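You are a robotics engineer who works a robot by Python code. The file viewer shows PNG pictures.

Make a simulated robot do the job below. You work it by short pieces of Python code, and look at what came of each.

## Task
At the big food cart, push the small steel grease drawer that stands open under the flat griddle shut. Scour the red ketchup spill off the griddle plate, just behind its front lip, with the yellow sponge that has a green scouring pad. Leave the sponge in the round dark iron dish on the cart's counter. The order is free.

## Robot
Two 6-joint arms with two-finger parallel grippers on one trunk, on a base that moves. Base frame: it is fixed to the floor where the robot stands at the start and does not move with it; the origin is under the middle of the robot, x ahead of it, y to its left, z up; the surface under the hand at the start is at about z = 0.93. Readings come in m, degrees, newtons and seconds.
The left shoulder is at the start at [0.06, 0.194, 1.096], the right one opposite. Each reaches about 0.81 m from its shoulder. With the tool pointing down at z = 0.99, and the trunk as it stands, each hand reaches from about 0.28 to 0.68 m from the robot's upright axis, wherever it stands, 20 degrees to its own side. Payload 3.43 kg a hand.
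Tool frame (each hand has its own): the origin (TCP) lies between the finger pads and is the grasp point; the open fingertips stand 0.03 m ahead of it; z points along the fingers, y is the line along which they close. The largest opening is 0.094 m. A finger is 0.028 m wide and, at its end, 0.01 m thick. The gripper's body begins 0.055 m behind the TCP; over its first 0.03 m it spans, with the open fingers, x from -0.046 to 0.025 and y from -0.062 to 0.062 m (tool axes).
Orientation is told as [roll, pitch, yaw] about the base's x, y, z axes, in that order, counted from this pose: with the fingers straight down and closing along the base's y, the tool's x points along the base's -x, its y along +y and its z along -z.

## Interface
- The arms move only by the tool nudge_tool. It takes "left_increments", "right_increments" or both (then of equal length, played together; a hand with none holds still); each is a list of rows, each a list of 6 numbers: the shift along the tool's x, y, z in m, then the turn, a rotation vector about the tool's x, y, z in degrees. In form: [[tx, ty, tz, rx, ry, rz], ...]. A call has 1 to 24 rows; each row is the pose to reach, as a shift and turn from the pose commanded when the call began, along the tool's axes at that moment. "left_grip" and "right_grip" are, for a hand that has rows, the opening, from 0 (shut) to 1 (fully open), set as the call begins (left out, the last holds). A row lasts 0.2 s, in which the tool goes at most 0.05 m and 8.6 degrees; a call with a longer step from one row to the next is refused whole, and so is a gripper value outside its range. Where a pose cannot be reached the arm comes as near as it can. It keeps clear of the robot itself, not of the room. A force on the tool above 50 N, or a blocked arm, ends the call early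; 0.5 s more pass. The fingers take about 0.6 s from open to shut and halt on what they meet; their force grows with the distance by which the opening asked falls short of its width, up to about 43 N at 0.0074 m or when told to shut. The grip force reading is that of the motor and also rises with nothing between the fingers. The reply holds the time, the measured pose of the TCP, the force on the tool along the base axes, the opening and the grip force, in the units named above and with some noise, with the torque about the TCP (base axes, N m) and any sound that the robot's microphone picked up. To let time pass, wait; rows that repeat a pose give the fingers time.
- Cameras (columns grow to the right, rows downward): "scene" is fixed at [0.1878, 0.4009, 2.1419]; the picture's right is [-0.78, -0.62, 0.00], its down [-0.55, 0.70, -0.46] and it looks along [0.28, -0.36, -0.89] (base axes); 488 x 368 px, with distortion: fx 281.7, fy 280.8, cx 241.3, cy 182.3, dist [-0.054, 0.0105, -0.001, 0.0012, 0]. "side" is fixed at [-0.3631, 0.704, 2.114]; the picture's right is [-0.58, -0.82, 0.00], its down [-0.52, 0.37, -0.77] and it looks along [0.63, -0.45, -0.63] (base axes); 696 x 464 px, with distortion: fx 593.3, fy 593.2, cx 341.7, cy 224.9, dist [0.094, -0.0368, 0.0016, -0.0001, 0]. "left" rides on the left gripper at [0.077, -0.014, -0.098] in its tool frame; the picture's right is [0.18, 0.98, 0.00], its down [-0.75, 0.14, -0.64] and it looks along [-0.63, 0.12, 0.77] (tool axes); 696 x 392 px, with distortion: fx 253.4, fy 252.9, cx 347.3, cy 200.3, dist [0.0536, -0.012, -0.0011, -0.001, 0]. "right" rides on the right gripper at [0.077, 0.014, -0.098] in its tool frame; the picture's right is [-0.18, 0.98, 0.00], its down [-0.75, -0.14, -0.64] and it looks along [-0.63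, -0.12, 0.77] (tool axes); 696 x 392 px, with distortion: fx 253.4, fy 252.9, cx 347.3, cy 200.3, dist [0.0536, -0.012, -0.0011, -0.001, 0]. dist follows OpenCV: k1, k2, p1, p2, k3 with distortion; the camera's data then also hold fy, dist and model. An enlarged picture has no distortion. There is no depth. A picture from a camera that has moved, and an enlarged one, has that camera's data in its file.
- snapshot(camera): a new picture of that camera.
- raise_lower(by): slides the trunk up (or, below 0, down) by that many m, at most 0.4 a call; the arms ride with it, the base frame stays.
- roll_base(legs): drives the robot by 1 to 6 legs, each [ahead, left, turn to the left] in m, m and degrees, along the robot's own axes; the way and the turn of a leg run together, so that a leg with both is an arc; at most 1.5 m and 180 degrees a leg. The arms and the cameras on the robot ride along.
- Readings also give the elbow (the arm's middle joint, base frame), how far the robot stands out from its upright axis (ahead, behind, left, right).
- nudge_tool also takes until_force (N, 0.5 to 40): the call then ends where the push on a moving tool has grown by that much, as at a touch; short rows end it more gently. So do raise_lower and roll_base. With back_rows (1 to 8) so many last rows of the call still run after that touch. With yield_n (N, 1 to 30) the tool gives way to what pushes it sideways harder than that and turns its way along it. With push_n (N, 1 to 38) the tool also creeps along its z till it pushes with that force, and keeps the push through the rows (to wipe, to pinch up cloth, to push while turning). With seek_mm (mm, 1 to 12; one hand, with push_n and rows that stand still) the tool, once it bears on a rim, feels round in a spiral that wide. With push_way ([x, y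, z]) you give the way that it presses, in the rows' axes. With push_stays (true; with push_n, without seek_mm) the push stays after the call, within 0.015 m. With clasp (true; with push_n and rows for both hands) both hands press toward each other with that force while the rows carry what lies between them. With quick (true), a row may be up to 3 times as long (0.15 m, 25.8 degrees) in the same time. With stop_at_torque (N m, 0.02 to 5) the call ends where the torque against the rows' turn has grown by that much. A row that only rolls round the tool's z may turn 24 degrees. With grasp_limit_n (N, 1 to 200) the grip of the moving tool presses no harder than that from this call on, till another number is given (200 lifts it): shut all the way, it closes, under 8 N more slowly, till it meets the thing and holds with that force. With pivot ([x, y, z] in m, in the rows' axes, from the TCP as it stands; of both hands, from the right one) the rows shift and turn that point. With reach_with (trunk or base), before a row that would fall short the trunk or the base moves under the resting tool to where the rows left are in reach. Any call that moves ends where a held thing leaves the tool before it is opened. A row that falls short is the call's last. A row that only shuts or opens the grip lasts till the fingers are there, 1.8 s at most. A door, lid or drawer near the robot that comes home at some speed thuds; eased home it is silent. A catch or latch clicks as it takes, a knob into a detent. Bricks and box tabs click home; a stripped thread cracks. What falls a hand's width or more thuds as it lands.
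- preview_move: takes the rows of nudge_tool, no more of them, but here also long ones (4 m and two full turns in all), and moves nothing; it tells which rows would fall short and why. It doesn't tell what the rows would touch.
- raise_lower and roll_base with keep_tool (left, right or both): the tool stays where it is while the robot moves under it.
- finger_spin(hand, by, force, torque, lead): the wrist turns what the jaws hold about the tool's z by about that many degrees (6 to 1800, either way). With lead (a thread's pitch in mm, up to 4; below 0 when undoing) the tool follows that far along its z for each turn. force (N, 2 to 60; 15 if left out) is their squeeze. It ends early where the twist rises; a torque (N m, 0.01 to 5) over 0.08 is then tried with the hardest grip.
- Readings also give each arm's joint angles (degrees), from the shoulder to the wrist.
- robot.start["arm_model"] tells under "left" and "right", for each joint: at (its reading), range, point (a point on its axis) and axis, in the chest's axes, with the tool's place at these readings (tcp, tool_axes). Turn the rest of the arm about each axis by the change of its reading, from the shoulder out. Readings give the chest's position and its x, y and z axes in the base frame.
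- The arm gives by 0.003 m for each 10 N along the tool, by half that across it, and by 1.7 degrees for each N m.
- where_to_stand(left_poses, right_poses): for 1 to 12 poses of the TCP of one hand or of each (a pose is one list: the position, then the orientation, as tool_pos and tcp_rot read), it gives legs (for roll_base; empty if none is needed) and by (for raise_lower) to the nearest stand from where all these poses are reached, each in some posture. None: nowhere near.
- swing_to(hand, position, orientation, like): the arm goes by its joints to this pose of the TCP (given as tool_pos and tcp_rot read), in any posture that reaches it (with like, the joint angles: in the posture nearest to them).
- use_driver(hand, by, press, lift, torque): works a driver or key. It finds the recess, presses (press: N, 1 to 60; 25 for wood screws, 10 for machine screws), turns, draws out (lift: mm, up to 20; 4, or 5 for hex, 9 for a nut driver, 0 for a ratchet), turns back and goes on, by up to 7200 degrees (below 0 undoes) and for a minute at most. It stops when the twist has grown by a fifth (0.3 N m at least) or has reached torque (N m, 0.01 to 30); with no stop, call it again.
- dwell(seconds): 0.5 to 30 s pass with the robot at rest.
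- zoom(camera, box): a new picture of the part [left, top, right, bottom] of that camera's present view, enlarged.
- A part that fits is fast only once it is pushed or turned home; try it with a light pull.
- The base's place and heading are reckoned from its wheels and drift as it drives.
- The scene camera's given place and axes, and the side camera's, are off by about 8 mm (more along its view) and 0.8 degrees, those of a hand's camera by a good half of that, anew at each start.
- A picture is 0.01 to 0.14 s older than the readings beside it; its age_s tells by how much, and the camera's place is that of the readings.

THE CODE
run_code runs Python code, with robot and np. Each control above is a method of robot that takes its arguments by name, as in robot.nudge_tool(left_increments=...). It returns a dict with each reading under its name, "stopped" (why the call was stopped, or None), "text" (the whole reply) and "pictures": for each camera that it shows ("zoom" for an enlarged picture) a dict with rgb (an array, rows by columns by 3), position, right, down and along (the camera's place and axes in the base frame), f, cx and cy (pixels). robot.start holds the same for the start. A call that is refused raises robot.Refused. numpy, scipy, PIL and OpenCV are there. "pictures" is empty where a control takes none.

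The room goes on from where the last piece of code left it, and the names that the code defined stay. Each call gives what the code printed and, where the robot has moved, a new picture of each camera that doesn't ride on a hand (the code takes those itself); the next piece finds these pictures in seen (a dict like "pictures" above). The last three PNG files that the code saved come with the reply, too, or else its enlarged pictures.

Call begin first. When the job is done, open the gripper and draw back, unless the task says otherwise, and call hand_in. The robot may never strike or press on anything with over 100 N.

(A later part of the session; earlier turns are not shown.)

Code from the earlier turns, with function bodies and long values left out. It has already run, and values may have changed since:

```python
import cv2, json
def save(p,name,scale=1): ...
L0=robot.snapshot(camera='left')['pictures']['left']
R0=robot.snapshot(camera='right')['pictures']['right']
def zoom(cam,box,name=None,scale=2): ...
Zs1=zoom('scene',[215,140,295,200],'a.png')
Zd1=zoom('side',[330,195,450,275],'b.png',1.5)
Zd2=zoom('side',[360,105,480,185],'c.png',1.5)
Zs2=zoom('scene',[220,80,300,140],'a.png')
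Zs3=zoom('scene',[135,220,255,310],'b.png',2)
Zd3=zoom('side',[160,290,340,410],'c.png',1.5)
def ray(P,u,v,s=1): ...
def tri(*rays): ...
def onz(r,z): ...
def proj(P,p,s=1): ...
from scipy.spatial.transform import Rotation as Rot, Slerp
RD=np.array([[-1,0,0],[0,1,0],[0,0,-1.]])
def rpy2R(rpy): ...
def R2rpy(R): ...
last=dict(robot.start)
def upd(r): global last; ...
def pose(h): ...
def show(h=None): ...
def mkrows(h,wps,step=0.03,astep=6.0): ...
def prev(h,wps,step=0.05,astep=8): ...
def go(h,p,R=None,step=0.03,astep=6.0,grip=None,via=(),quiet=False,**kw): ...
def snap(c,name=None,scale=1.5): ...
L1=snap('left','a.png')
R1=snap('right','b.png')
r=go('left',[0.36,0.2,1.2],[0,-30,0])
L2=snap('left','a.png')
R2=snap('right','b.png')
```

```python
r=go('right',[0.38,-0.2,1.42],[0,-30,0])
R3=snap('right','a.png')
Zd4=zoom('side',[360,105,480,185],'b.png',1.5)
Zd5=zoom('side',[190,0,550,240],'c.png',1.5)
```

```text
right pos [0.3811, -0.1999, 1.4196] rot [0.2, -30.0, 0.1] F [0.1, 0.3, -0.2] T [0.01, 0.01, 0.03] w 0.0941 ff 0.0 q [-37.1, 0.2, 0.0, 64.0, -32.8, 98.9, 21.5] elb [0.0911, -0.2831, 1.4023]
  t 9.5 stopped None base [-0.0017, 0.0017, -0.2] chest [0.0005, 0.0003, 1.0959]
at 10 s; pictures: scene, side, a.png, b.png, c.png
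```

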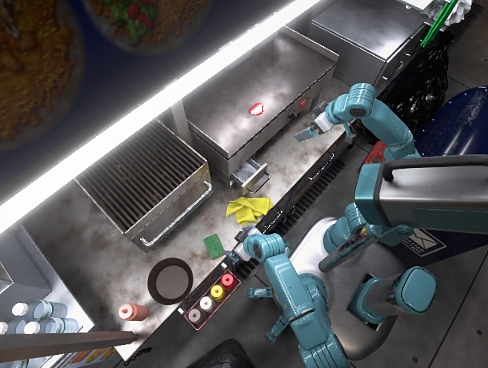

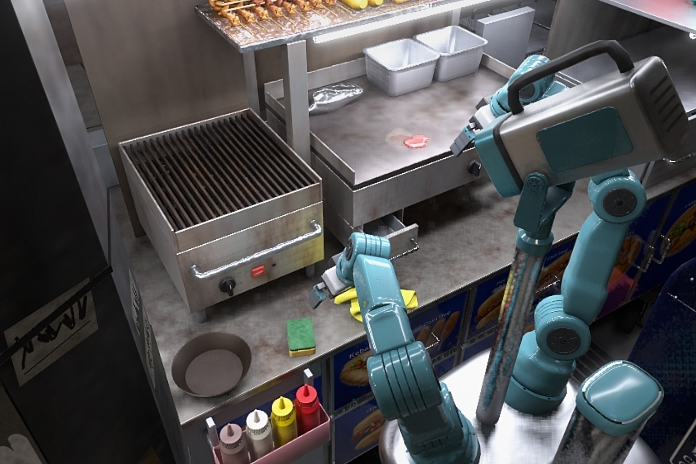

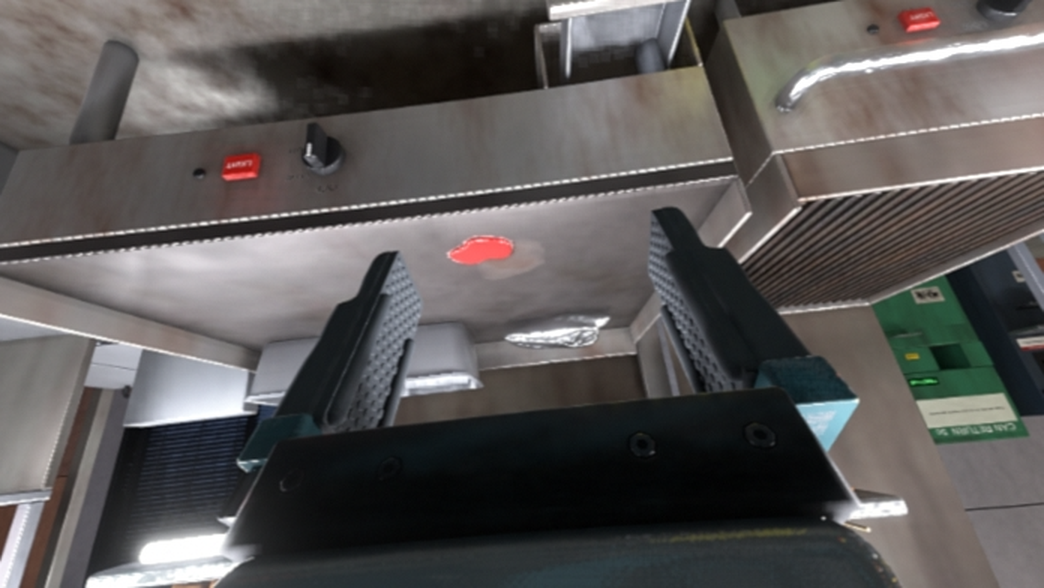

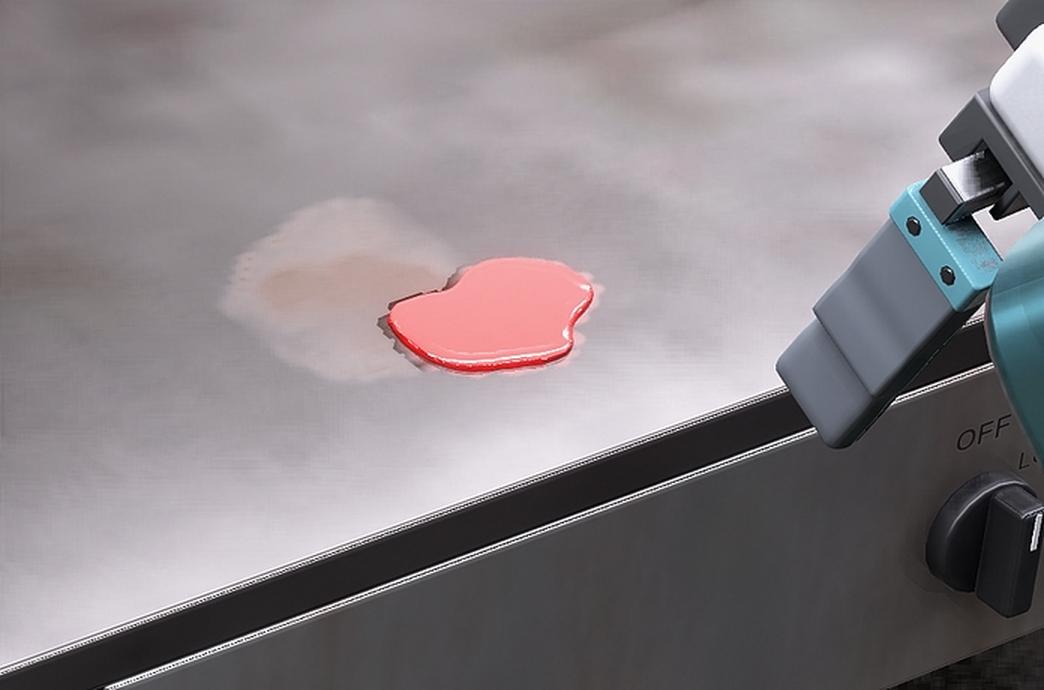

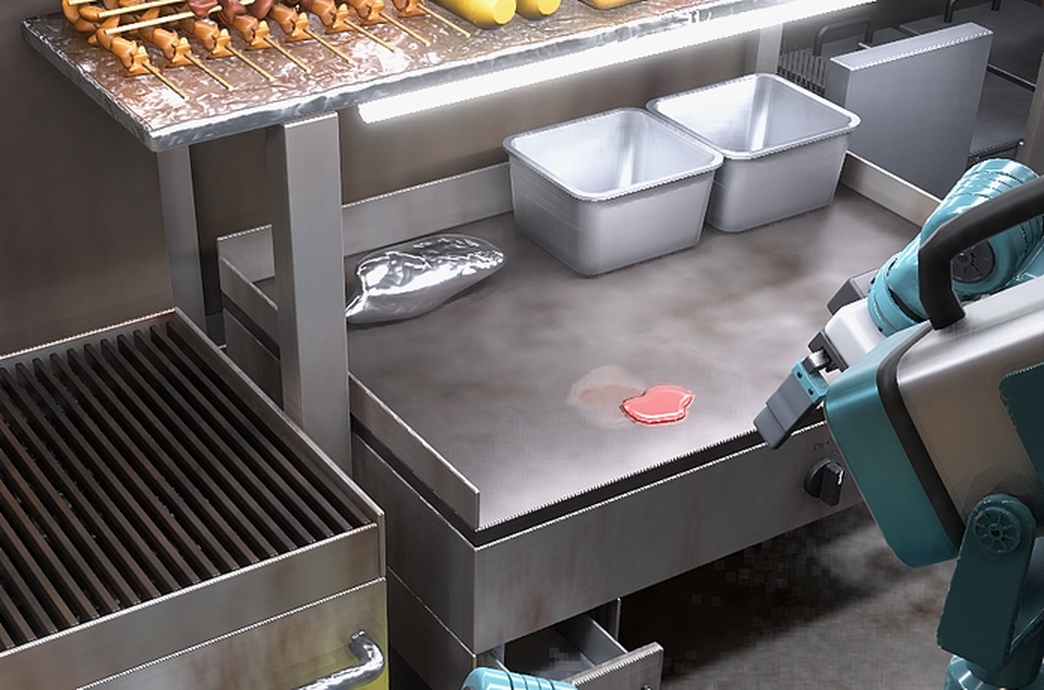

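```python
from scipy.optimize import least_squares
IM={'Zs1':(Zs1,2,'scene'),'Zs2':(Zs2,2,'scene'),'Zs3':(Zs3,2,'scene'),'Zd1':(Zd1,1.5,'side'),'Zd2':(Zd2,1.5,'side'),'Zd3':(Zd3,1.5,'side'),'Zd5':(Zd5,1.5,'side'),
'L0':(L0,1.5,'left'),'L1':(L1,1.5,'left'),'L2':(L2,1.5,'left'),'R0':(R0,1.5,'right'),'R1':(R1,1.5,'right'),'R2':(R2,1.5,'right'),'R3':(R3,1.5,'right')}
OB={
'drTL':dict(Zs1=(347,580),Zd1=(355,435),L1=(130,350),L2=(207,198)),
'drBL':dict(Zs1=(347,680),Zd1=(350,632),L1=(211,269),L2=(240,103),R2=(662,143)),
'drTR':dict(Zs1=(635,299),Zd1=(765,265),R2=(485,254),R1=(541,402)),
'drBR':dict(R2=(478,167),R1=(538,325)),
'light1':dict(R1=(127,559),R2=(139,396),R3=(241,166)),
'light2':dict(R1=(1000,400),R2=(913,208),R3=(920,20),L2=(536,265)),
'redn':dict(Zs3=(752,472),Zd3=(842,546),L0=(702,228),L1=(618,104)),
'yeln':dict(Zs3=(662,570),Zd3=(701,617),L0=(829,257),L1=(690,125)),
'spFL':dict(Zs3=(562,155),Zd3=(728,180),L1=(511,288),L2=(553,127),R1=(955,250),R2=(948,39)),
'spFR':dict(Zs3=(668,108),Zd3=(872,162),L1=(461,259),L2=(499,90),R1=(902,232)),
'spNL':dict(Zs3=(625,316),Zd3=(748,350),L1=(568,225),L2=(630,48)),
'spNR':dict(Zs3=(737,268),L1=(516,187),L0=(512,332),R1=(1010,131)),
'spill':dict(Zs2=(450,365),Zd2=(497,313),R3=(481,250)),
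'plateFL':dict(Zs1=(165,225),Zd5=(479,530),R3=(737,177)),
'bodyTL':dict(Zs1=(163,263),Zd5=(476,547),R3=(733,160)),
'housTL':dict(Zs1=(176,447),Zd1=(205,287),R3=(703,66),L2=(253,252)),
'hL':dict(Zs1=(388,602),Zd1=(405,517),L1=(141,295),L2=(186,139),R2=(648,186)),
'hR':dict(Zs1=(601,397),Zd1=(707,388),R2=(505,204),R1=(563,355)),
'brk':dict(Zd3=(854,478),L0=(576,258),L1=(558,149),R1=(1019,77)),
'knob':dict(Zs2=(927,438),Zd2=(1036,530),R2=(210,395),R3=(309,152)),
'dishB':dict(Zs3=(308,508),Zd3=(316,475)),
'dishR':dict(Zs3=(292,500),Zd3=(302,425)),
}
CAMS=['scene','side','left','right']
CORR={c:np.zeros(6) for c in CAMS}
def cor(P,c,x=None):
    x=CORR[c] if x is None else x
    A=np.array([P['right'],P['down'],P['along']],float).T
    Q=dict(P); Q['position']=np.array(P['position'])+A@x[:3]
    B=A@Rot.from_rotvec(x[3:]).as_matrix()
    Q['right'],Q['down'],Q['along']=B.T
    return Q
def BA():
    global PT
    names=list(OB)
    X0=[tri(*[ray(IM[i][0],*uv,IM[i][1]) for i,uv in OB[n].items()])[0] for n in names]
    def f(x,det=False):
        res=[];cs={c:x[6*i:6*i+6] for i,c in enumerate(CAMS)}
        Ps={i:cor(IM[i][0],IM[i][2],cs[IM[i][2]]) for i in IM}
        for j,n in enumerate(names):
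            p=x[24+3*j:27+3*j]
            for i,uv in OB[n].items():
                e=proj(Ps[i],p,IM[i][1])-uv
                sig=2.0 if IM[i][2] in('left','right') else 3.5
                res+=list(e/sig)
                if det and np.linalg.norm(e/sig)>2: print('  ',n,i,e.round(1))
        for c in CAMS:
            k=1 if c in('scene','side') else 0.55
            res+=list(cs[c][:3]/(np.array([.006,.006,.012])*k))+list(cs[c][3:]/(np.radians(0.6)*k))
        return np.array(res)
    s=least_squares(f,np.concatenate([np.zeros(24)]+X0),loss='soft_l1',x_scale=0.01)
    f(s.x,True)
    for i,c in enumerate(CAMS): CORR[c]=s.x[6*i:6*i+6]; print(c,(CORR[c][:3]*1000).round(1),np.degrees(CORR[c][3:]).round(2))
    PT={n:s.x[24+3*j:27+3*j] for j,n in enumerate(names)}
    for n in names: print(n,PT[n].round(4))
BA()
```

```text
drTL L2 [-6.  -0.3]
   redn L1 [2.5 7.5]
   yeln L1 [3.1 6.7]
scene [-2.4  1.2  4.8] [ 0.42 -0.03 -0.65]
side [ 2.7  0.2 -4.3] [-0.56  0.13 -0.25]
left [ 0.3  0.3 -0.5] [-0.37 -0.27  0.02]
right [-1.  -4.8 -4.9] [-0.16  0.57 -0.33]
drTL [ 0.5061 -0.0087  1.1087]
drBL [ 0.5054 -0.0104  1.0258]
drTR [ 0.4975 -0.1615  1.1057]
drBR [ 0.4997 -0.1618  1.0215]
light1 [ 0.5413 -0.487   1.172 ]
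light2 [0.635  0.2478 1.0568]
redn [0.3462 0.2922 0.9493]
yeln [0.3506 0.3556 0.9488]
spFL [0.5287 0.2349 0.9603]
spFR [0.5008 0.179  0.9606]
spNL [0.4462 0.2755 0.956 ]
spNR [0.4183 0.2207 0.9568]
spill [ 0.6461 -0.2702  1.2504]
plateFL [ 0.5818 -0.0122  1.2509]
bodyTL [ 0.5821 -0.0104  1.2317]
housTL [ 0.5817 -0.0103  1.1123]
hL [ 0.5018 -0.0286  1.0672]
hR [ 0.495  -0.1415  1.066 ]
brk [0.3972 0.2557 0.9083]
knob [ 0.526  -0.4026  1.1836]
dishB [0.5117 0.4464 0.9323]
dishR [0.5114 0.4476 0.967 ]
at 10 s; pictures: none, as the robot has not moved
```

```python
r=prev('right',[([0.36,-0.12,1.25],[0,-50,0]),([0.40,-0.081,1.078],[0,-70,-3.5])])
r=prev('right',[([0.40,-0.081,1.078],[0,-70,-3.5]),([0.52,-0.088,1.078],[0,-70,-3.5])])
```

```text
right hand would fall short: row 7, 8 (row 7: joint 3 at its end (1 is at the shoulder); short by 0.041 m and 5.0 degrees; the last pose is in reach with the trunk moved by -0.35 m; with reach_with the robot looks for a place from which the rows are in reach)
right hand would fall short: row 7, 8, 9 (row 7: joint 3 at its end (1 is at the shoulder); short by 0.033 m and 4.0 degrees; another posture of the arm reaches the last pose; with reach_with the robot looks for a place from which the rows are in reach)
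at 10 s; pictures: scene, side
```

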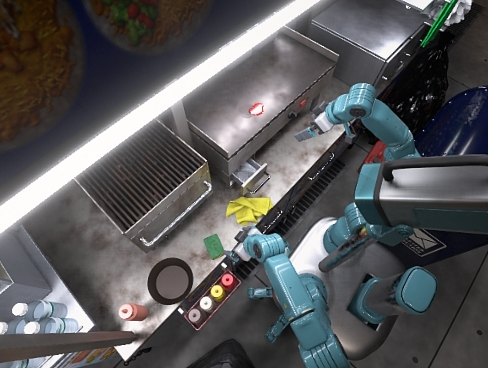

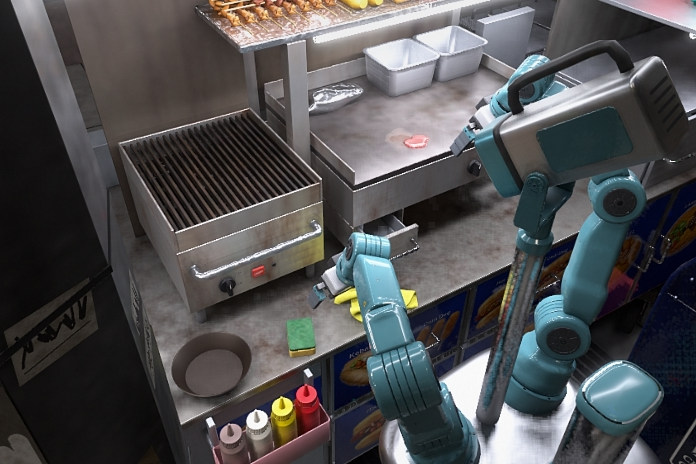

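```python
AM=robot.start['arm_model']
def fk(h,q,pts=False):
    m=AM[h]; T=np.eye(4); out=[]
    for i in range(7):
        out.append(T[:3,:3]@np.array(m['point'][i])+T[:3,3])
        a=np.array(m['axis'][i])
        if np.linalg.norm(a)<0.5: continue
        R=Rot.from_rotvec(a/np.linalg.norm(a)*np.radians(q[i]-m['at'][i])).as_matrix(); p=np.array(m['point'][i])
        Ti=np.eye(4);Ti[:3,:3]=R;Ti[:3,3]=p-R@p; T=T@Ti
    p=T[:3,:3]@np.array(m['tcp'])+T[:3,3]; R=T[:3,:3]@np.array(m['tool_axes']).T
    return (p,R,out) if pts else (p,R)
def ik(h,p,R,base=(0,0,0),cz=1.096,q0=None):
    if np.shape(R)==(3,): R=rpy2R(R)
    Rb=Rot.from_euler('z',base[2],degrees=True).as_matrix()
    pc=Rb.T@(np.array(p)-np.array([base[0],base[1],cz])); Rc=Rb.T@R
    idx=[0,1,3,4,5,6]; rg=np.array(AM[h]['range'])[idx]
    q0=np.array(AM[h]['at'] if q0 is None else q0,float)
    def f(x):
        q=np.zeros(7);q[idx]=x; a,B=fk(h,q)
        return np.concatenate([a-pc,0.2*Rot.from_matrix(Rc.T@B).as_rotvec()])
    s=least_squares(f,np.clip(q0[idx],rg[:,0]+.1,rg[:,1]-.1),bounds=(rg[:,0],rg[:,1]))
    q=np.zeros(7);q[idx]=s.x
    return q.round(1),round(float(np.linalg.norm(s.fun)),4)
print(fk('right',last['right_joint angles'])[0]+np.array(last['chest position']),last['right_tool_pos'])
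for pit in(-45,-55,-65,-75):
  for bx in (0,-0.08):
    print(pit,bx,[ik('right',[x,-0.085,1.078],[0,pit,-3.5],base=(bx,0,0)) for x in(0.41,0.52)])
print('scour')
for h in('right','left'):
 for pit in(0,-15,-30,-45):
  for b in ((0,0,0),(0.08,0,0),(0.08,-0.3 if h=='left' else -0.05,0)):
    print(h,pit,b,[ik(h,[x,-0.26,1.285],[0,pit,0],base=b,cz=1.155) for x in(0.62,0.72)])
```

```text
[ 0.38228355 -0.19972046  1.41880859] [0.3811, -0.1999, 1.4196]
-45 0 [(array([-37. ,   9.9,   0. , 141. , -92.5,  40.7, 113.6]), 0.0), (array([-26.1,  22.2,   0. , 120.6, -91.3,  34.4, 100.6]), 0.0)]
-45 -0.08 [(array([-28.5,  18.7,   0. , 126.6, -93. ,  35.9, 105. ]), 0.0), (array([-21.4,  32.1,   0. , 102.4, -81.9,  31.7,  85.2]), 0.0)]
-55 0 [(array([ -38.9,   12.3,    0. ,  147. , -110.8,   48.8,  133.6]), 0.0005), (array([ -26.6,   23. ,    0. ,  127.3, -115.7,   40.4,  124.8]), 0.0)]
-55 -0.08 [(array([ -29.2,   19.9,    0. ,  133.1, -115.7,   42.8,  127.8]), 0.0), (array([ -21.5,   31.9,    0. ,  109.8, -111.2,   34.4,  113.8]), 0.0)]
-65 0 [(array([ -41.2,   18. ,    0. ,  147. , -116.1,   59. ,  142.2]), 0.0187), (array([ -26.5,   25.8,    0. ,  132.6, -132.5,   51.9,  141.2]), 0.0)]
-65 -0.08 [(array([ -29.3,   23.2,    0. ,  138.3, -131.2,   54.7,  143.4]), 0.0), (array([ -21.1,   33.5,    0. ,  115.6, -132.6,   43.8,  134.1]), 0.0)]
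-75 0 [(array([ -43.2,   26.6,    0. ,  147. , -120.5,   73. ,  152.4]), 0.0328), (array([ -25.7,   30.4,    0. ,  136.2, -143.2,   66.2,  151.3]), 0.0)]
-75 -0.08 [(array([ -28.5,   28.6,    0. ,  141.9, -141.2,   69.6,  153.4]), 0.0), (array([ -20.2,   36.7,    0. ,  119.4, -145.9,   56.7,  146. ]), 0.0)]
scour
right 0 (0, 0, 0) [(array([ -5.9,  51.8,   0. ,  13.3, -22.6, 107.9,  -3.7]), 0.038), (array([ -5.4,  55.1,   0. ,  13.3, -22.6,  91.8,  -2.9]), 0.0993)]
right 0 (0.08, 0, 0) [(array([ -6.3,  36.6,   0. ,  39.4, -20.7, 105.4,   1. ]), 0.0), (array([ -5.9,  52.4,   0. ,  13.3, -22.6, 104.7,  -3.6]), 0.0503)]
right 0 (0.08, -0.05, 0) [(array([-11.8,  37.1,   0. ,  42.2, -20.3, 104.2,   7.4]), 0.0), (array([-10.4,  54. ,   0. ,  13.3, -22.3, 105.3,   1.3]), 0.0482)]
right -15 (0, 0, 0) [(array([ -5.8,  50.7,   0. ,  13.3, -21.3, 100.9,  -3.8]), 0.002), (array([ -5. ,  54.7,   0. ,  13.3, -21.4,  84.5,  -3. ]), 0.0621)]
right -15 (0.08, 0, 0) [(array([ -6.8,  21.6,   0. ,  65.9, -21.4,  79.8,   5.6]), 0.0), (array([ -5.6,  51.5,   0. ,  13.3, -21.3,  97.7,  -3.7]), 0.014)]
right -15 (0.08, -0.05, 0) [(array([-12.9,  22.8,   0. ,  67.4, -22.8,  79.5,  12.4]), 0.0), (array([-10.6,  53.2,   0. ,  13.3, -22.4,  98.3,   1.3]), 0.0117)]
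right -30 (0, 0, 0) [(array([ -5.5,  27.7,   0. ,  60.1, -22.4,  64. ,   4.9]), 0.0), (array([ -4.5,  54.7,   0. ,  13.3, -20. ,  77.1,  -3.5]), 0.0249)]
right -30 (0.08, 0, 0) [(array([ -6.6,  11.2,   0. ,  84.8, -24.9,  57. ,   9.8]), 0.0), (array([ -5.2,  32.9,   0. ,  51.3, -21.7,  67.2,   3.2]), 0.0)]
right -30 (0.08, -0.05, 0) [(array([-13.5,  12.7,   0. ,  86.1, -28.7,  57.5,  18.7]), 0.0), (array([-10.8,  33.8,   0. ,  53.4, -24.8,  66.8,   9.9]), 0.0)]
right -45 (0, 0, 0) [(array([ -4.5,  18.1,   0. ,  81.2, -28.6,  38.3,  11.9]), 0.0), (array([ -3.6,  42.3,   0. ,  40.6, -21.1,  52.8,   1.2]), 0.0)]
right -45 (0.08, 0, 0) [(array([ -5.6,   3.6,   0. , 100.6, -33. ,  34.7,  17.6]), 0.0), (array([ -4.3,  22.1,   0. ,  75.2, -27.3,  40. ,  10.2]), 0.0)]
right -45 (0.08, -0.05, 0) [(array([-13.4,   5.4,   0. , 101.9, -41.8,  36.8,  31.1]), 0.0), (array([-10.4,  23.4,   0. ,  76.7, -34.1,  40.7,  20.3]), 0.0)]
left 0 (0, 0, 0) [(array([-44.5,  70.7,   0. ,  13.3, -16. ,  81.9,  41. ]), 0.1353), (array([-39.6,  72.5,   0. ,  13.3, -17.4,  69. ,  36.8]), 0.1863)]
left 0 (0.08, 0, 0) [(array([-49. ,  69.6,   0. ,  13.3, -14.7,  91.8,  45.3]), 0.098), (array([-43.5,  71. ,   0. ,  13.3, -16.3,  79.4,  40.1]), 0.1451)]
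left 0 (0.08, -0.3, 0) [(array([-28.5,  56.3,   0. ,  17. , -19.5, 115. ,  21.4]), 0.0009), (array([-24.8,  59.9,   0. ,  13.3, -20.6, 102. ,  17.5]), 0.0605)]
left -15 (0, 0, 0) [(array([-47. ,  71.8,   0. ,  13.3, -26. ,  76.6,  41.5]), 0.1061), (array([-41.4,  73.7,   0. ,  13.3, -26.6,  63.2,  37.5]), 0.1561)]
left -15 (0.08, 0, 0) [(array([-52. ,  70.5,   0. ,  13.3, -25.4,  87. ,  45.5]), 0.0706), (array([-45.8,  72.1,   0. ,  13.3, -26.1,  73.9,  40.6]), 0.1155)]
left -15 (0.08, -0.3, 0) [(array([-31.1,  35.9,   0. ,  57.6, -24.8,  83.9,  30.6]), 0.0), (array([-26.3,  59.8,   0. ,  13.3, -25. ,  95.3,  17.6]), 0.0249)]
left -30 (0, 0, 0) [(array([-49.1,  73.3,   0. ,  13.3, -36.2,  71.3,  43.9]), 0.0771), (array([-42.8,  75.3,   0. ,  13.3, -36.3,  57.2,  40.2]), 0.1266)]
left -30 (0.08, 0, 0) [(array([-54.8,  72.1,   0. ,  13.3, -36.1,  82.3,  47.6]), 0.0431), (array([-47.8,  73.7,   0. ,  13.3, -36.2,  68.4,  43.1]), 0.0863)]
left -30 (0.08, -0.3, 0) [(array([-33.6,  26. ,   0. ,  78.1, -35.8,  63.7,  41. ]), 0.0), (array([-27.7,  47.7,   0. ,  39.7, -31. ,  74.5,  25.9]), 0.0)]
left -45 (0, 0, 0) [(array([-51. ,  75.5,   0. ,  13.3, -47.4,  66.1,  48.5]), 0.0494), (array([-43.9,  77.3,   0. ,  13.3, -47.3,  51.3,  45.4]), 0.099)]
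left -45 (0.08, 0, 0) [(array([-57.2,  74.4,   0. ,  13.3, -47.6,  77.8,  51.8]), 0.0165), (array([-49.5,  75.8,   0. ,  13.3, -47.3,  63.1,  47.8]), 0.0585)]
left -45 (0.08, -0.3, 0) [(array([-35.6,  19.7,   0. ,  94.4, -54.8,  48.1,  59.1]), 0.0), (array([-28.8,  35.7,   0. ,  68. , -46.5,  49.8,  43.1]), 0.0)]
at 10 s; pictures: none, as the robot has not moved
```

```python
for cz in(1.096,1.0,0.92,0.85):
    print('R',cz,[ik('right',[x,-0.085,1.078],[0,-68,-3.5],cz=cz) for x in(0.41,0.52)])
for yaw in(-3.5,-20):
  for cz in (1.096,1.0):
    print('L',yaw,cz,[ik('left',[x,-0.075,1.078],[0,-68,yaw],cz=cz) for x in(0.41,0.52)])
print('sponge')
for pit in(0,-20,-30):
    print(pit,[ik(h,[0.47,0.23,z],[0,pit,-26]) for h in('right','left') for z in (0.97,1.08)])
print('dish')
for b in((0,0,0),(0,0.15,0),(0,0,25),(0,0,35),(0,0.1,20)):
    print(b,[ik('right',[0.51,0.447,z],[0,-30,yw],base=b) for z in(0.98,1.08) for yw in (30,)])
sc=cor(seen['scene'],'scene'); sd=cor(seen['side'],'side')
print('mailbox/bag on floor',onz(ray(sc,440,235),0.9),onz(ray(sc,375,152),0.4))
print('shelf corner',ray(cor(Zd5,'side'),150,140,1.5))
for z in(1.5,1.55,1.6,1.65): print(onz(ray(cor(Zd5,'side'),150,140,1.5),z),onz(ray(cor(Zd5,'side'),365,115,1.5),z),onz(ray(cor(Zd5,'side'),337,115,1.5),z))
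print('post base',onz(ray(cor(Zd5,'side'),348,375,1.5),1.29))
```

```text
R 1.096 [(array([ -41.9,   20.3,    0. ,  147. , -117.5,   62.8,  145.1]), 0.0235), (array([ -26.4,   27. ,    0. ,  133.8, -136.2,   56. ,  144.8]), 0.0)]
R 1.0 [(array([ -46.2,    1.7,    0. ,  144.2, -106.6,   55.9,  124. ]), 0.0), (array([ -31.7,   14.3,    0. ,  126.6, -117. ,   46. ,  122.1]), 0.0)]
R 0.92 [(array([-50.5,  -5.3,   0. , 132.2, -90.3,  56.1, 100.8]), 0.0), (array([-35.7,   8.4,   0. , 116.2, -97.7,  44. ,  98.9]), 0.0)]
R 0.85 [(array([-53.8,  -6.8,   0. , 119.3, -79.8,  60.2,  84.2]), 0.0), (array([-39. ,   6.6,   0. , 104.2, -82.5,  46.8,  79.5]), 0.0)]
L -3.5 1.096 [(array([ -58.6,   36.4,    0. ,  132.2, -112. ,   63.5,  147. ]), 0.0), (array([ -44.2,   41.7,    0. ,  116.2, -121.4,   55. ,  138.2]), 0.0)]
L -3.5 1.0 [(array([-61.6,  23.4,   0. , 125. , -98.4,  59.2, 124.5]), 0.0), (array([ -47.6,   31.4,    0. ,  109.6, -105.9,   49.7,  117.7]), 0.0)]
L -20 1.096 [(array([-51.1,  30.4,   0. , 140.1,  44. , -55.5, -28.7]), 0.0), (array([-37.1,  36.6,   0. , 122.3,  34. , -44.2, -34.4]), 0.0)]
L -20 1.0 [(array([-55.1,  16. ,   0. , 132.4,  64. , -43.4, -53.4]), 0.0), (array([-41.1,  25.5,   0. , 115.6,  55.3, -32.8, -56.9]), 0.0)]
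sponge
0 [(array([-46.1,  81.3,   0. ,  33.3, -14. ,  80.5,  76.2]), 0.0), (array([-48.6,  80.6,   0. ,  13.3, -13.4,  98.9,  73.7]), 0.0108), (array([  0.9,  29.2,   0. , 105.8, -27.5,  48. ,  -7.8]), 0.0), (array([ -4.4,  20.5,   0. ,  96.5, -21.9,  66.3, -12.1]), 0.0)]
-20 [(array([-52.4,  76.6,   0. ,  48.6, -33.9,  70.6,  91.2]), 0.0), (array([-54.6,  75.5,   0. ,  28.8, -31.3,  89.3,  81.6]), 0.0), (array([  6.5,  21.1,   0. , 120.7, -24.3,  20.7, -14.2]), 0.0), (array([  0.3,   9.9,   0. , 112. , -15.9,  40.9, -18.9]), 0.0)]
-30 [(array([-55.3,  76.7,   0. ,  52.7, -44.4,  69.7,  99.6]), 0.0), (array([-57.4,  72.6,   0. ,  39. , -40.8,  84.1,  88.6]), 0.0), (array([ 10.3,  19. ,   0. , 127.1,  -4.4,   6.7, -36.9]), 0.0), (array([  3.6,   6. ,   0. , 119.2,  -7.7,  27.9, -28.5]), 0.0)]
dish
(0, 0, 0) [(array([-57.1,  97.3,   0. ,  13.3, -28.1,  48.4,  34.8]), 0.0671), (array([-58.7,  89.3,   0. ,  13.3, -26.6,  54. ,  32.2]), 0.0769)]
(0, 0.15, 0) [(array([-50.3,  75.6,   0. ,  50.7, -32.3,  44.2,  37.3]), 0.0), (array([-52.4,  72.6,   0. ,  36.8, -26.2,  59.9,  29. ]), 0.0)]
(0, 0, 25) [(array([-37.3,  90.5,   0. ,  13.3, -34.3,  62.2,  38.8]), 0.0107), (array([-39.7,  81.9,   0. ,  13.3, -33. ,  68.2,  35.9]), 0.0231)]
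(0, 0, 35) [(array([-28.8,  73.8,   0. ,  42.3, -41.9,  53.3,  51. ]), 0.0), (array([-31.7,  76.4,   0. ,  17.4, -35.1,  72.6,  37.9]), 0.0)]
(0, 0.1, 20) [(array([-37. ,  66.5,   0. ,  62.5, -43.7,  42.7,  52.5]), 0.0), (array([-39.8,  61.5,   0. ,  52.4, -35.5,  55.9,  42.2]), 0.0)]
mailbox/bag on floor [-0.2941 -0.4724  0.9   ] [ 0.1435 -1.1436  0.4   ]
shelf corner (array([-0.36746445,  0.70383246,  2.11655953]), array([ 0.83016936, -0.39322147, -0.39521602]))
[0.9276 0.0904 1.5   ] [ 0.8671 -0.0904  1.5   ] [ 0.8811 -0.0701  1.5   ]
[0.8226 0.1401 1.55  ] [ 0.767 -0.026  1.55 ] [ 0.7799 -0.0073  1.55  ]
[0.7176 0.1899 1.6   ] [0.6669 0.0384 1.6   ] [0.6786 0.0554 1.6   ]
[0.6126 0.2396 1.65  ] [0.5667 0.1028 1.65  ] [0.5774 0.1182 1.65  ]
post base [ 0.803  -0.0236  1.29  ]
at 10 s; pictures: none, as the robot has not moved
```

```python
r=upd(robot.raise_lower(by=-0.14)); show()
r=prev('right',[([0.40,-0.081,1.085],[0,-68,-3.5]),([0.52,-0.088,1.079],[0,-68,-3.5])])
if 'every row' in r['text']:
    r=go('right',[0.40,-0.081,1.080],[0,-68,-3.5],grip=0.0,via=[([0.385,-0.1,1.15],[0,-60,-3.5])],step=0.025,astep=4)
    R4=snap('right','a.png')
    Zd6=zoom('side',[330,185,480,285],'b.png',1.5)
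    Zs6=zoom('scene',[215,140,315,215],'c.png')
```

```text
left pos [0.3608, 0.1987, 1.0592] rot [0.0, -29.9, 0.0] F [0.1, -0.1, -0.3] T [0.01, 0.02, -0.03] w 0.0939 ff 0.1 q [-25.0, -17.3, 0.0, 124.3, -35.3, 56.6, 35.3] elb [0.004, 0.3296, 1.244]
right pos [0.3807, -0.2, 1.2802] rot [0.2, -30.2, 0.0] F [0.0, -0.5, 0.6] T [-0.03, -0.02, 0.0] w 0.0941 ff 0.1 q [-37.0, 0.2, 0.0, 64.1, -32.8, 98.8, 21.5] elb [0.0896, -0.2819, 1.2636]
  t 11.8 stopped None base [-0.0017, 0.0017, -0.2] chest [-0.0, -0.0003, 0.9555]
right hand would fall short: row 5 (row 5: the arm would meet the robot's body; short by 0.009 m and 1.0 degrees; another posture of the arm reaches the last pose; with reach_with the robot looks for a place from which the rows are in reach)
at 12 s; pictures: scene, side
```

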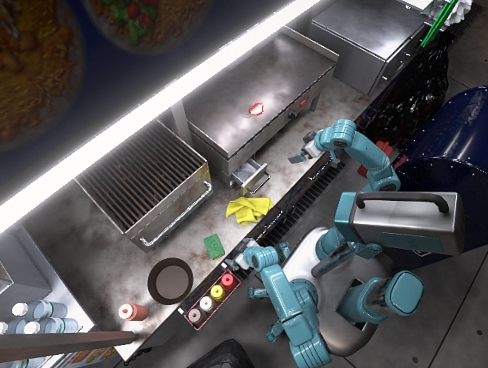

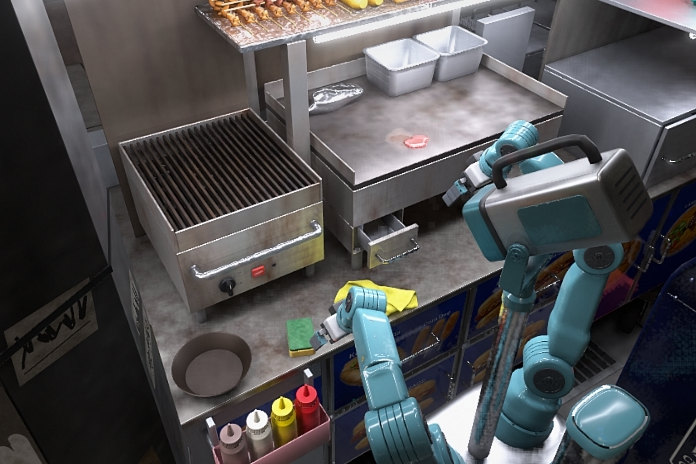

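```python
for pit,yaw,x0,y0 in((-60,-3.5,0.415,-0.09),(-62,8,0.415,-0.09),(-65,15,0.415,-0.09),(-55,0,0.415,-0.09)):
    print(pit,yaw,end=': ')
    r=prev('right',[([0.405,-0.11,1.15],[0,pit,yaw]),([x0,y0,1.083],[0,pit,yaw]),([0.52,y0-0.006,1.083],[0,pit,yaw])],step=0.02,astep=5)
```

```text
-60 -3.5: every row is in reach
-62 8: every row is in reach
-65 15: every row is in reach
-55 0: every row is in reach
at 12 s; pictures: scene, side
```

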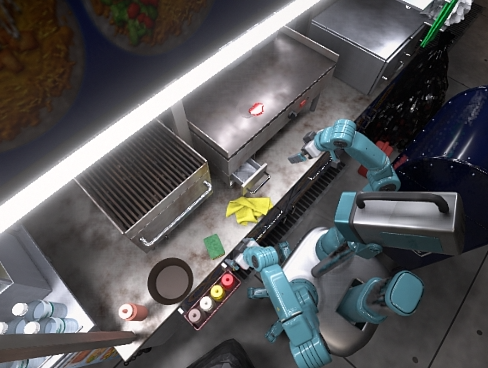

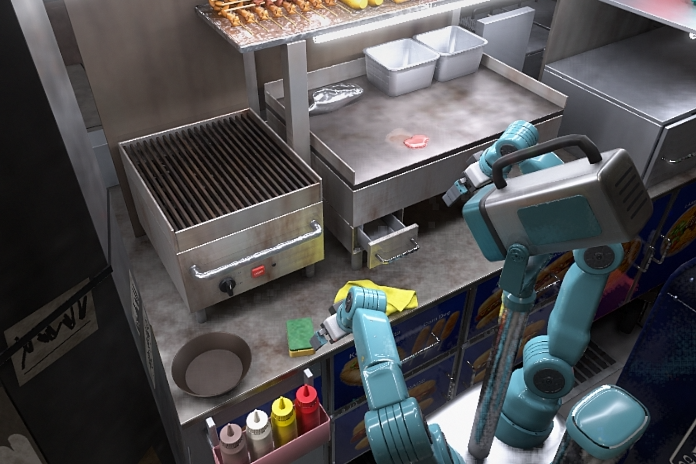

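```python
r=go('right',[0.415,-0.085,1.082],[0,-62,2],grip=0.0,via=[([0.405,-0.11,1.15],[0,-62,2])],step=0.02,astep=4)
R4=snap('right','a.png')
Zd6=zoom('side',[340,195,460,275],'b.png',1.5)
Zs6=zoom('scene',[215,140,295,200],'c.png')
```

```text
right pos [0.4158, -0.0856, 1.0792] rot [0.4, -61.7, 1.7] F [-0.4, 0.6, 0.2] T [-0.01, -0.02, 0.02] w 0.0 ff 33.5 q [-44.7, -5.7, 0.0, 134.3, -88.0, 45.5, 96.1] elb [0.0606, -0.3001, 1.257]
  t 14.8 stopped None base [-0.0017, 0.0017, -0.2] chest [0.0005, -0.0001, 0.9554]
at 15 s; pictures: scene, side, a.png, b.png, c.png
```

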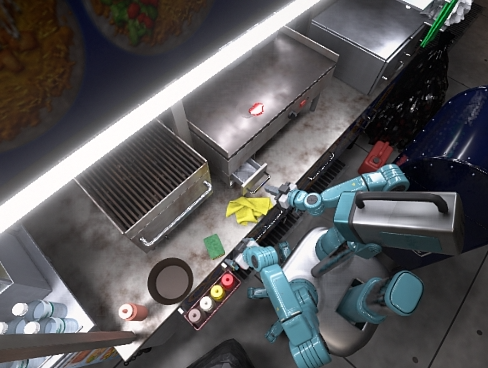

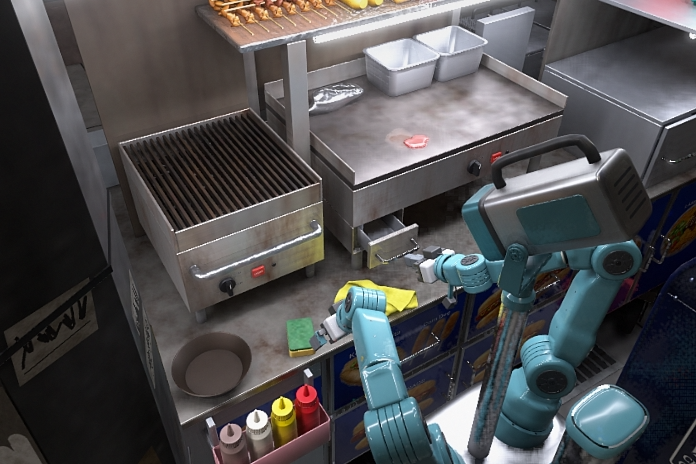

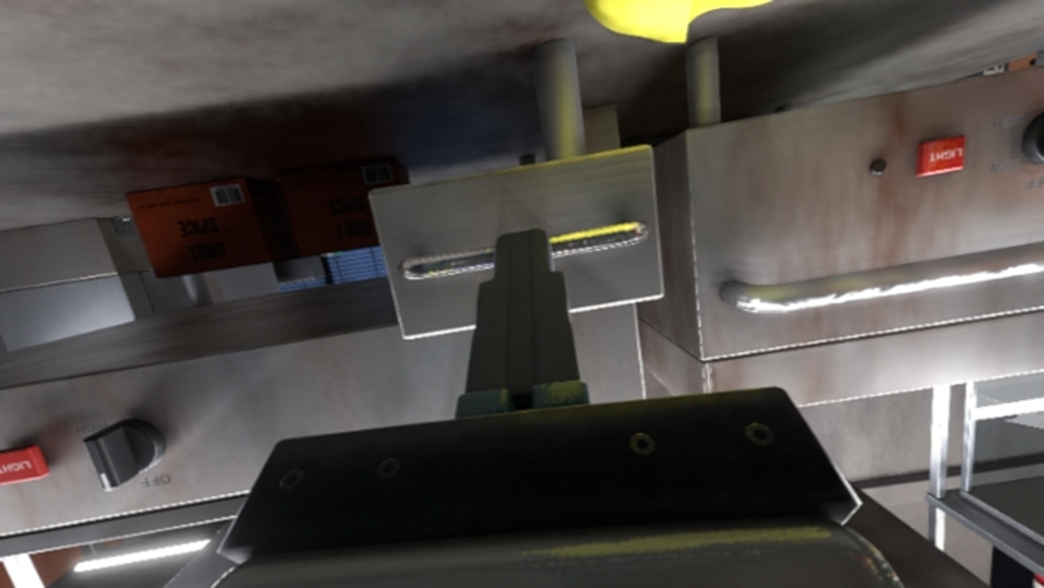

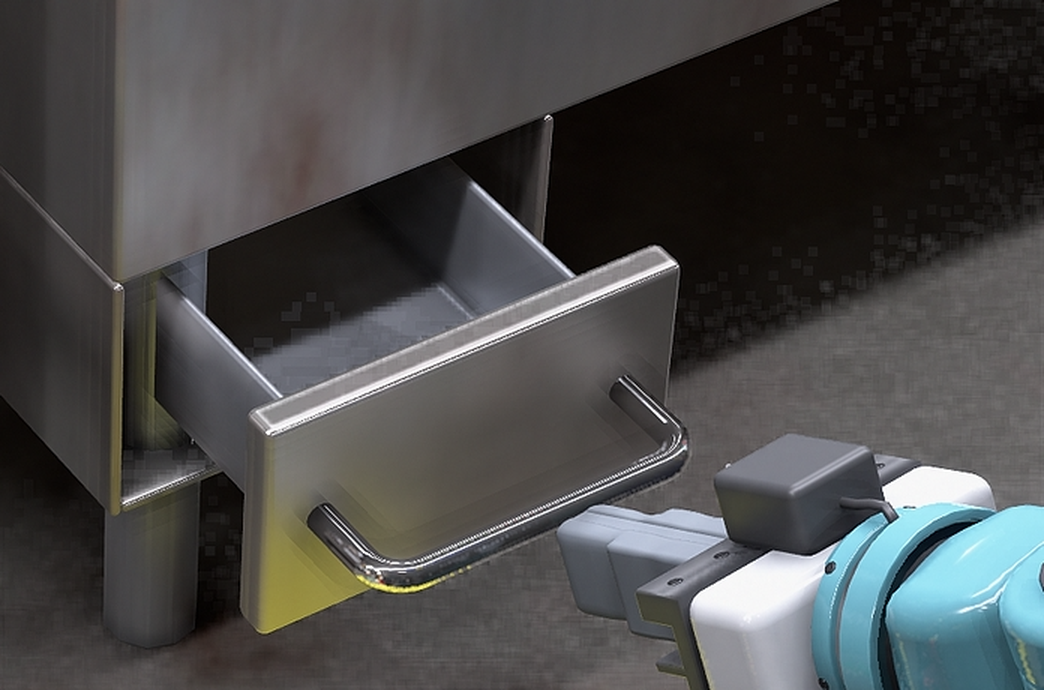

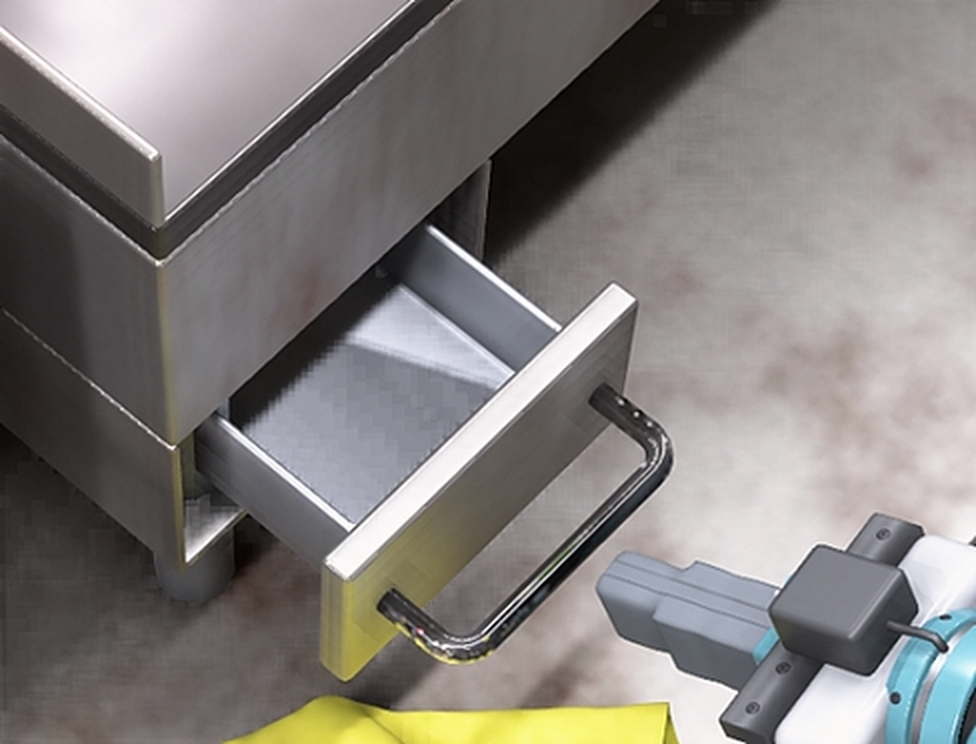

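```python
p,R=pose('right')
dn=np.array([np.cos(np.radians(-3.5)),np.sin(np.radians(-3.5)),0])
r=go('right',p+dn*0.06,R,step=0.005,until_force=12)
print(r['text'])
Zd6=zoom('side',[340,195,460,275],'b.png',1.5)
```

```text
right pos [0.4745, -0.0886, 1.0802] rot [0.3, -61.6, 1.5] F [0.3, 0.8, -0.1] T [0.0, 0.01, -0.01] w 0.0 ff 33.1 q [-35.7, 1.6, 0.0, 125.8, -92.2, 38.4, 94.5] elb [0.0958, -0.2809, 1.2646]
  t 17.8 stopped None base [-0.0017, 0.0017, -0.2] chest [0.0005, 0.0, 0.9554]
clock: 17.8
left_tool_pos: [0.3603, 0.1999, 1.0601]
left_tcp_rot: [0.1, -29.9, 0.1]
left_contact_force: [-0.1, 0.2, -0.3]
left_ft_torque: [0.02, 0.02, 0.03]
left_width: 0.0939
left_finger_force: 0.1
left_joint angles: [-25.0, -17.2, 0.0, 124.4, -35.4, 56.5, 35.4]
left_elbow: [0.0054, 0.3251, 1.2449]
right_tool_pos: [0.4745, -0.0886, 1.0802]
right_tcp_rot: [0.3, -61.6, 1.5]
right_contact_force: [0.3, 0.8, -0.1]
right_ft_torque: [0.0, 0.01, -0.01]
right_width: 0.0
right_finger_force: 33.1
right_joint angles: [-35.7, 1.6, 0.0, 125.8, -92.2, 38.4, 94.5]
right_elbow: [0.0958, -0.2809, 1.2646]
right joints allow a turn about the tool's z of: [70.0, -260.0]
trunk travel left (down, up): [-0.385, 0.205]
robot x, y, heading: [-0.0017, 0.0017, -0.2]
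stands out: [0.508, 0.311, 0.396, 0.356]
chest position: [0.0005, 0.0, 0.9554]
chest axes: [[1.0, 0.0, -0.0001], [0.0, 1.0, -0.0002], [0.0001, 0.0002, 1.0]]
at 18 s; pictures: scene, side, b.png
```

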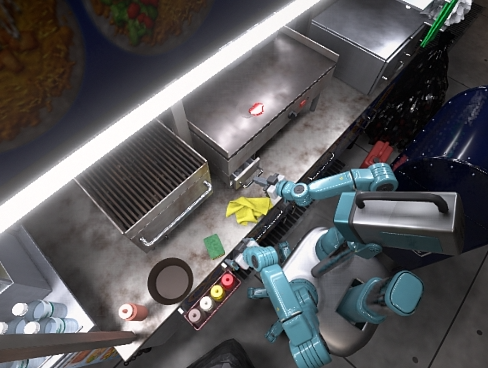

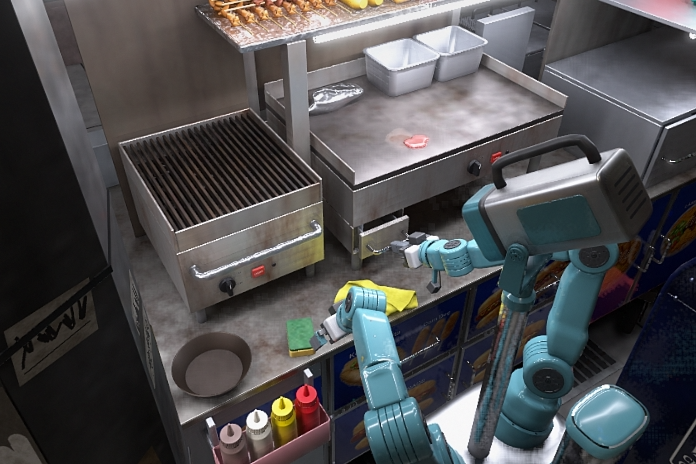

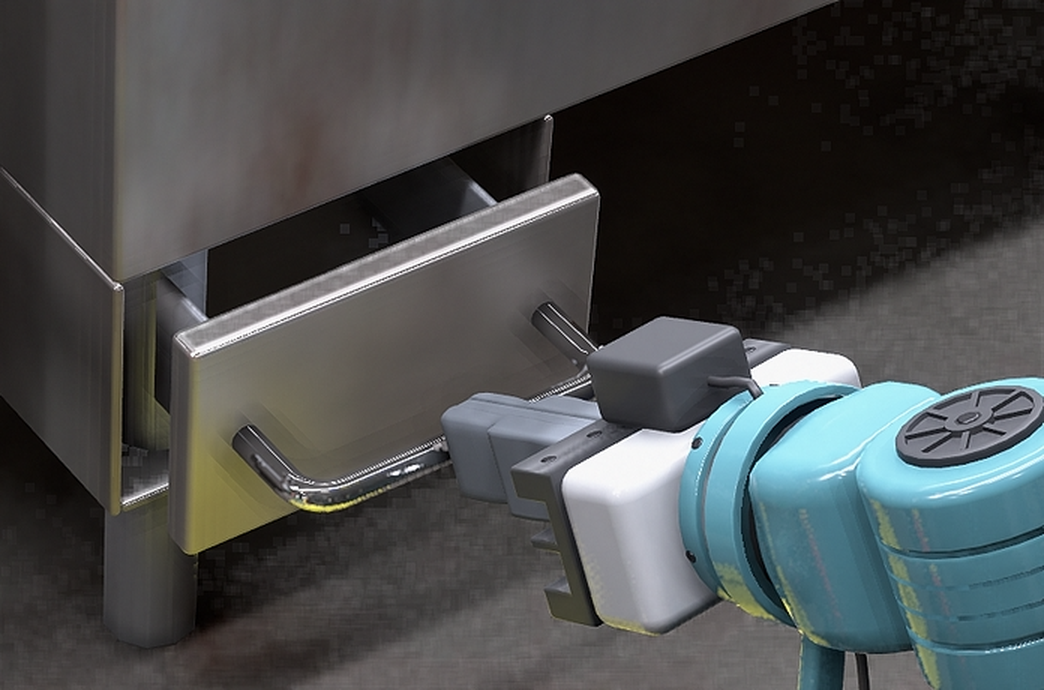

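```python
p,R=pose('right')
r=go('right',p+dn*0.047,R,step=0.002,until_force=9)
print([l for l in r['text'].split('\n') if not l.startswith(('left','right'))])
Zd6=zoom('side',[340,195,460,275],'b.png',1.5)
Zs6=zoom('scene',[215,140,295,200],'c.png')
```

```text
right pos [0.4948, -0.09, 1.0816] rot [0.5, -61.8, 1.6] F [-4.3, -0.1, 1.0] T [-0.02, 0.02, -0.04] w 0.0 ff 33.3 q [-33.4, 4.3, 0.0, 122.5, -92.8, 36.5, 93.5] elb [0.1075, -0.2729, 1.2665]
  t 21.0 stopped stopped in row 13 (right hand): the force on the tool changed by as much as was asked; the commanded pose now lies on the row's line, as far along as the tool got base [-0.0017, 0.0017, -0.2] chest [-0.0001, 0.0, 0.9555]
['clock: 21.0', 'trunk travel left (down, up): [-0.386, 0.204]', 'robot x, y, heading: [-0.0017, 0.0017, -0.2]', 'stands out: [0.528, 0.311, 0.396, 0.356]', 'chest position: [-0.0001, 0.0, 0.9555]', 'chest axes: [[1.0, 0.0, 0.0007], [0.0, 1.0, -0.0001], [-0.0007, 0.0001, 1.0]]', 'heard: thud', "stopped in row 13 (right hand): the force on the tool changed by as much as was asked; the commanded pose now lies on the row's line, as far along as the tool got"]
at 21 s; pictures: scene, side, b.png, c.png
```

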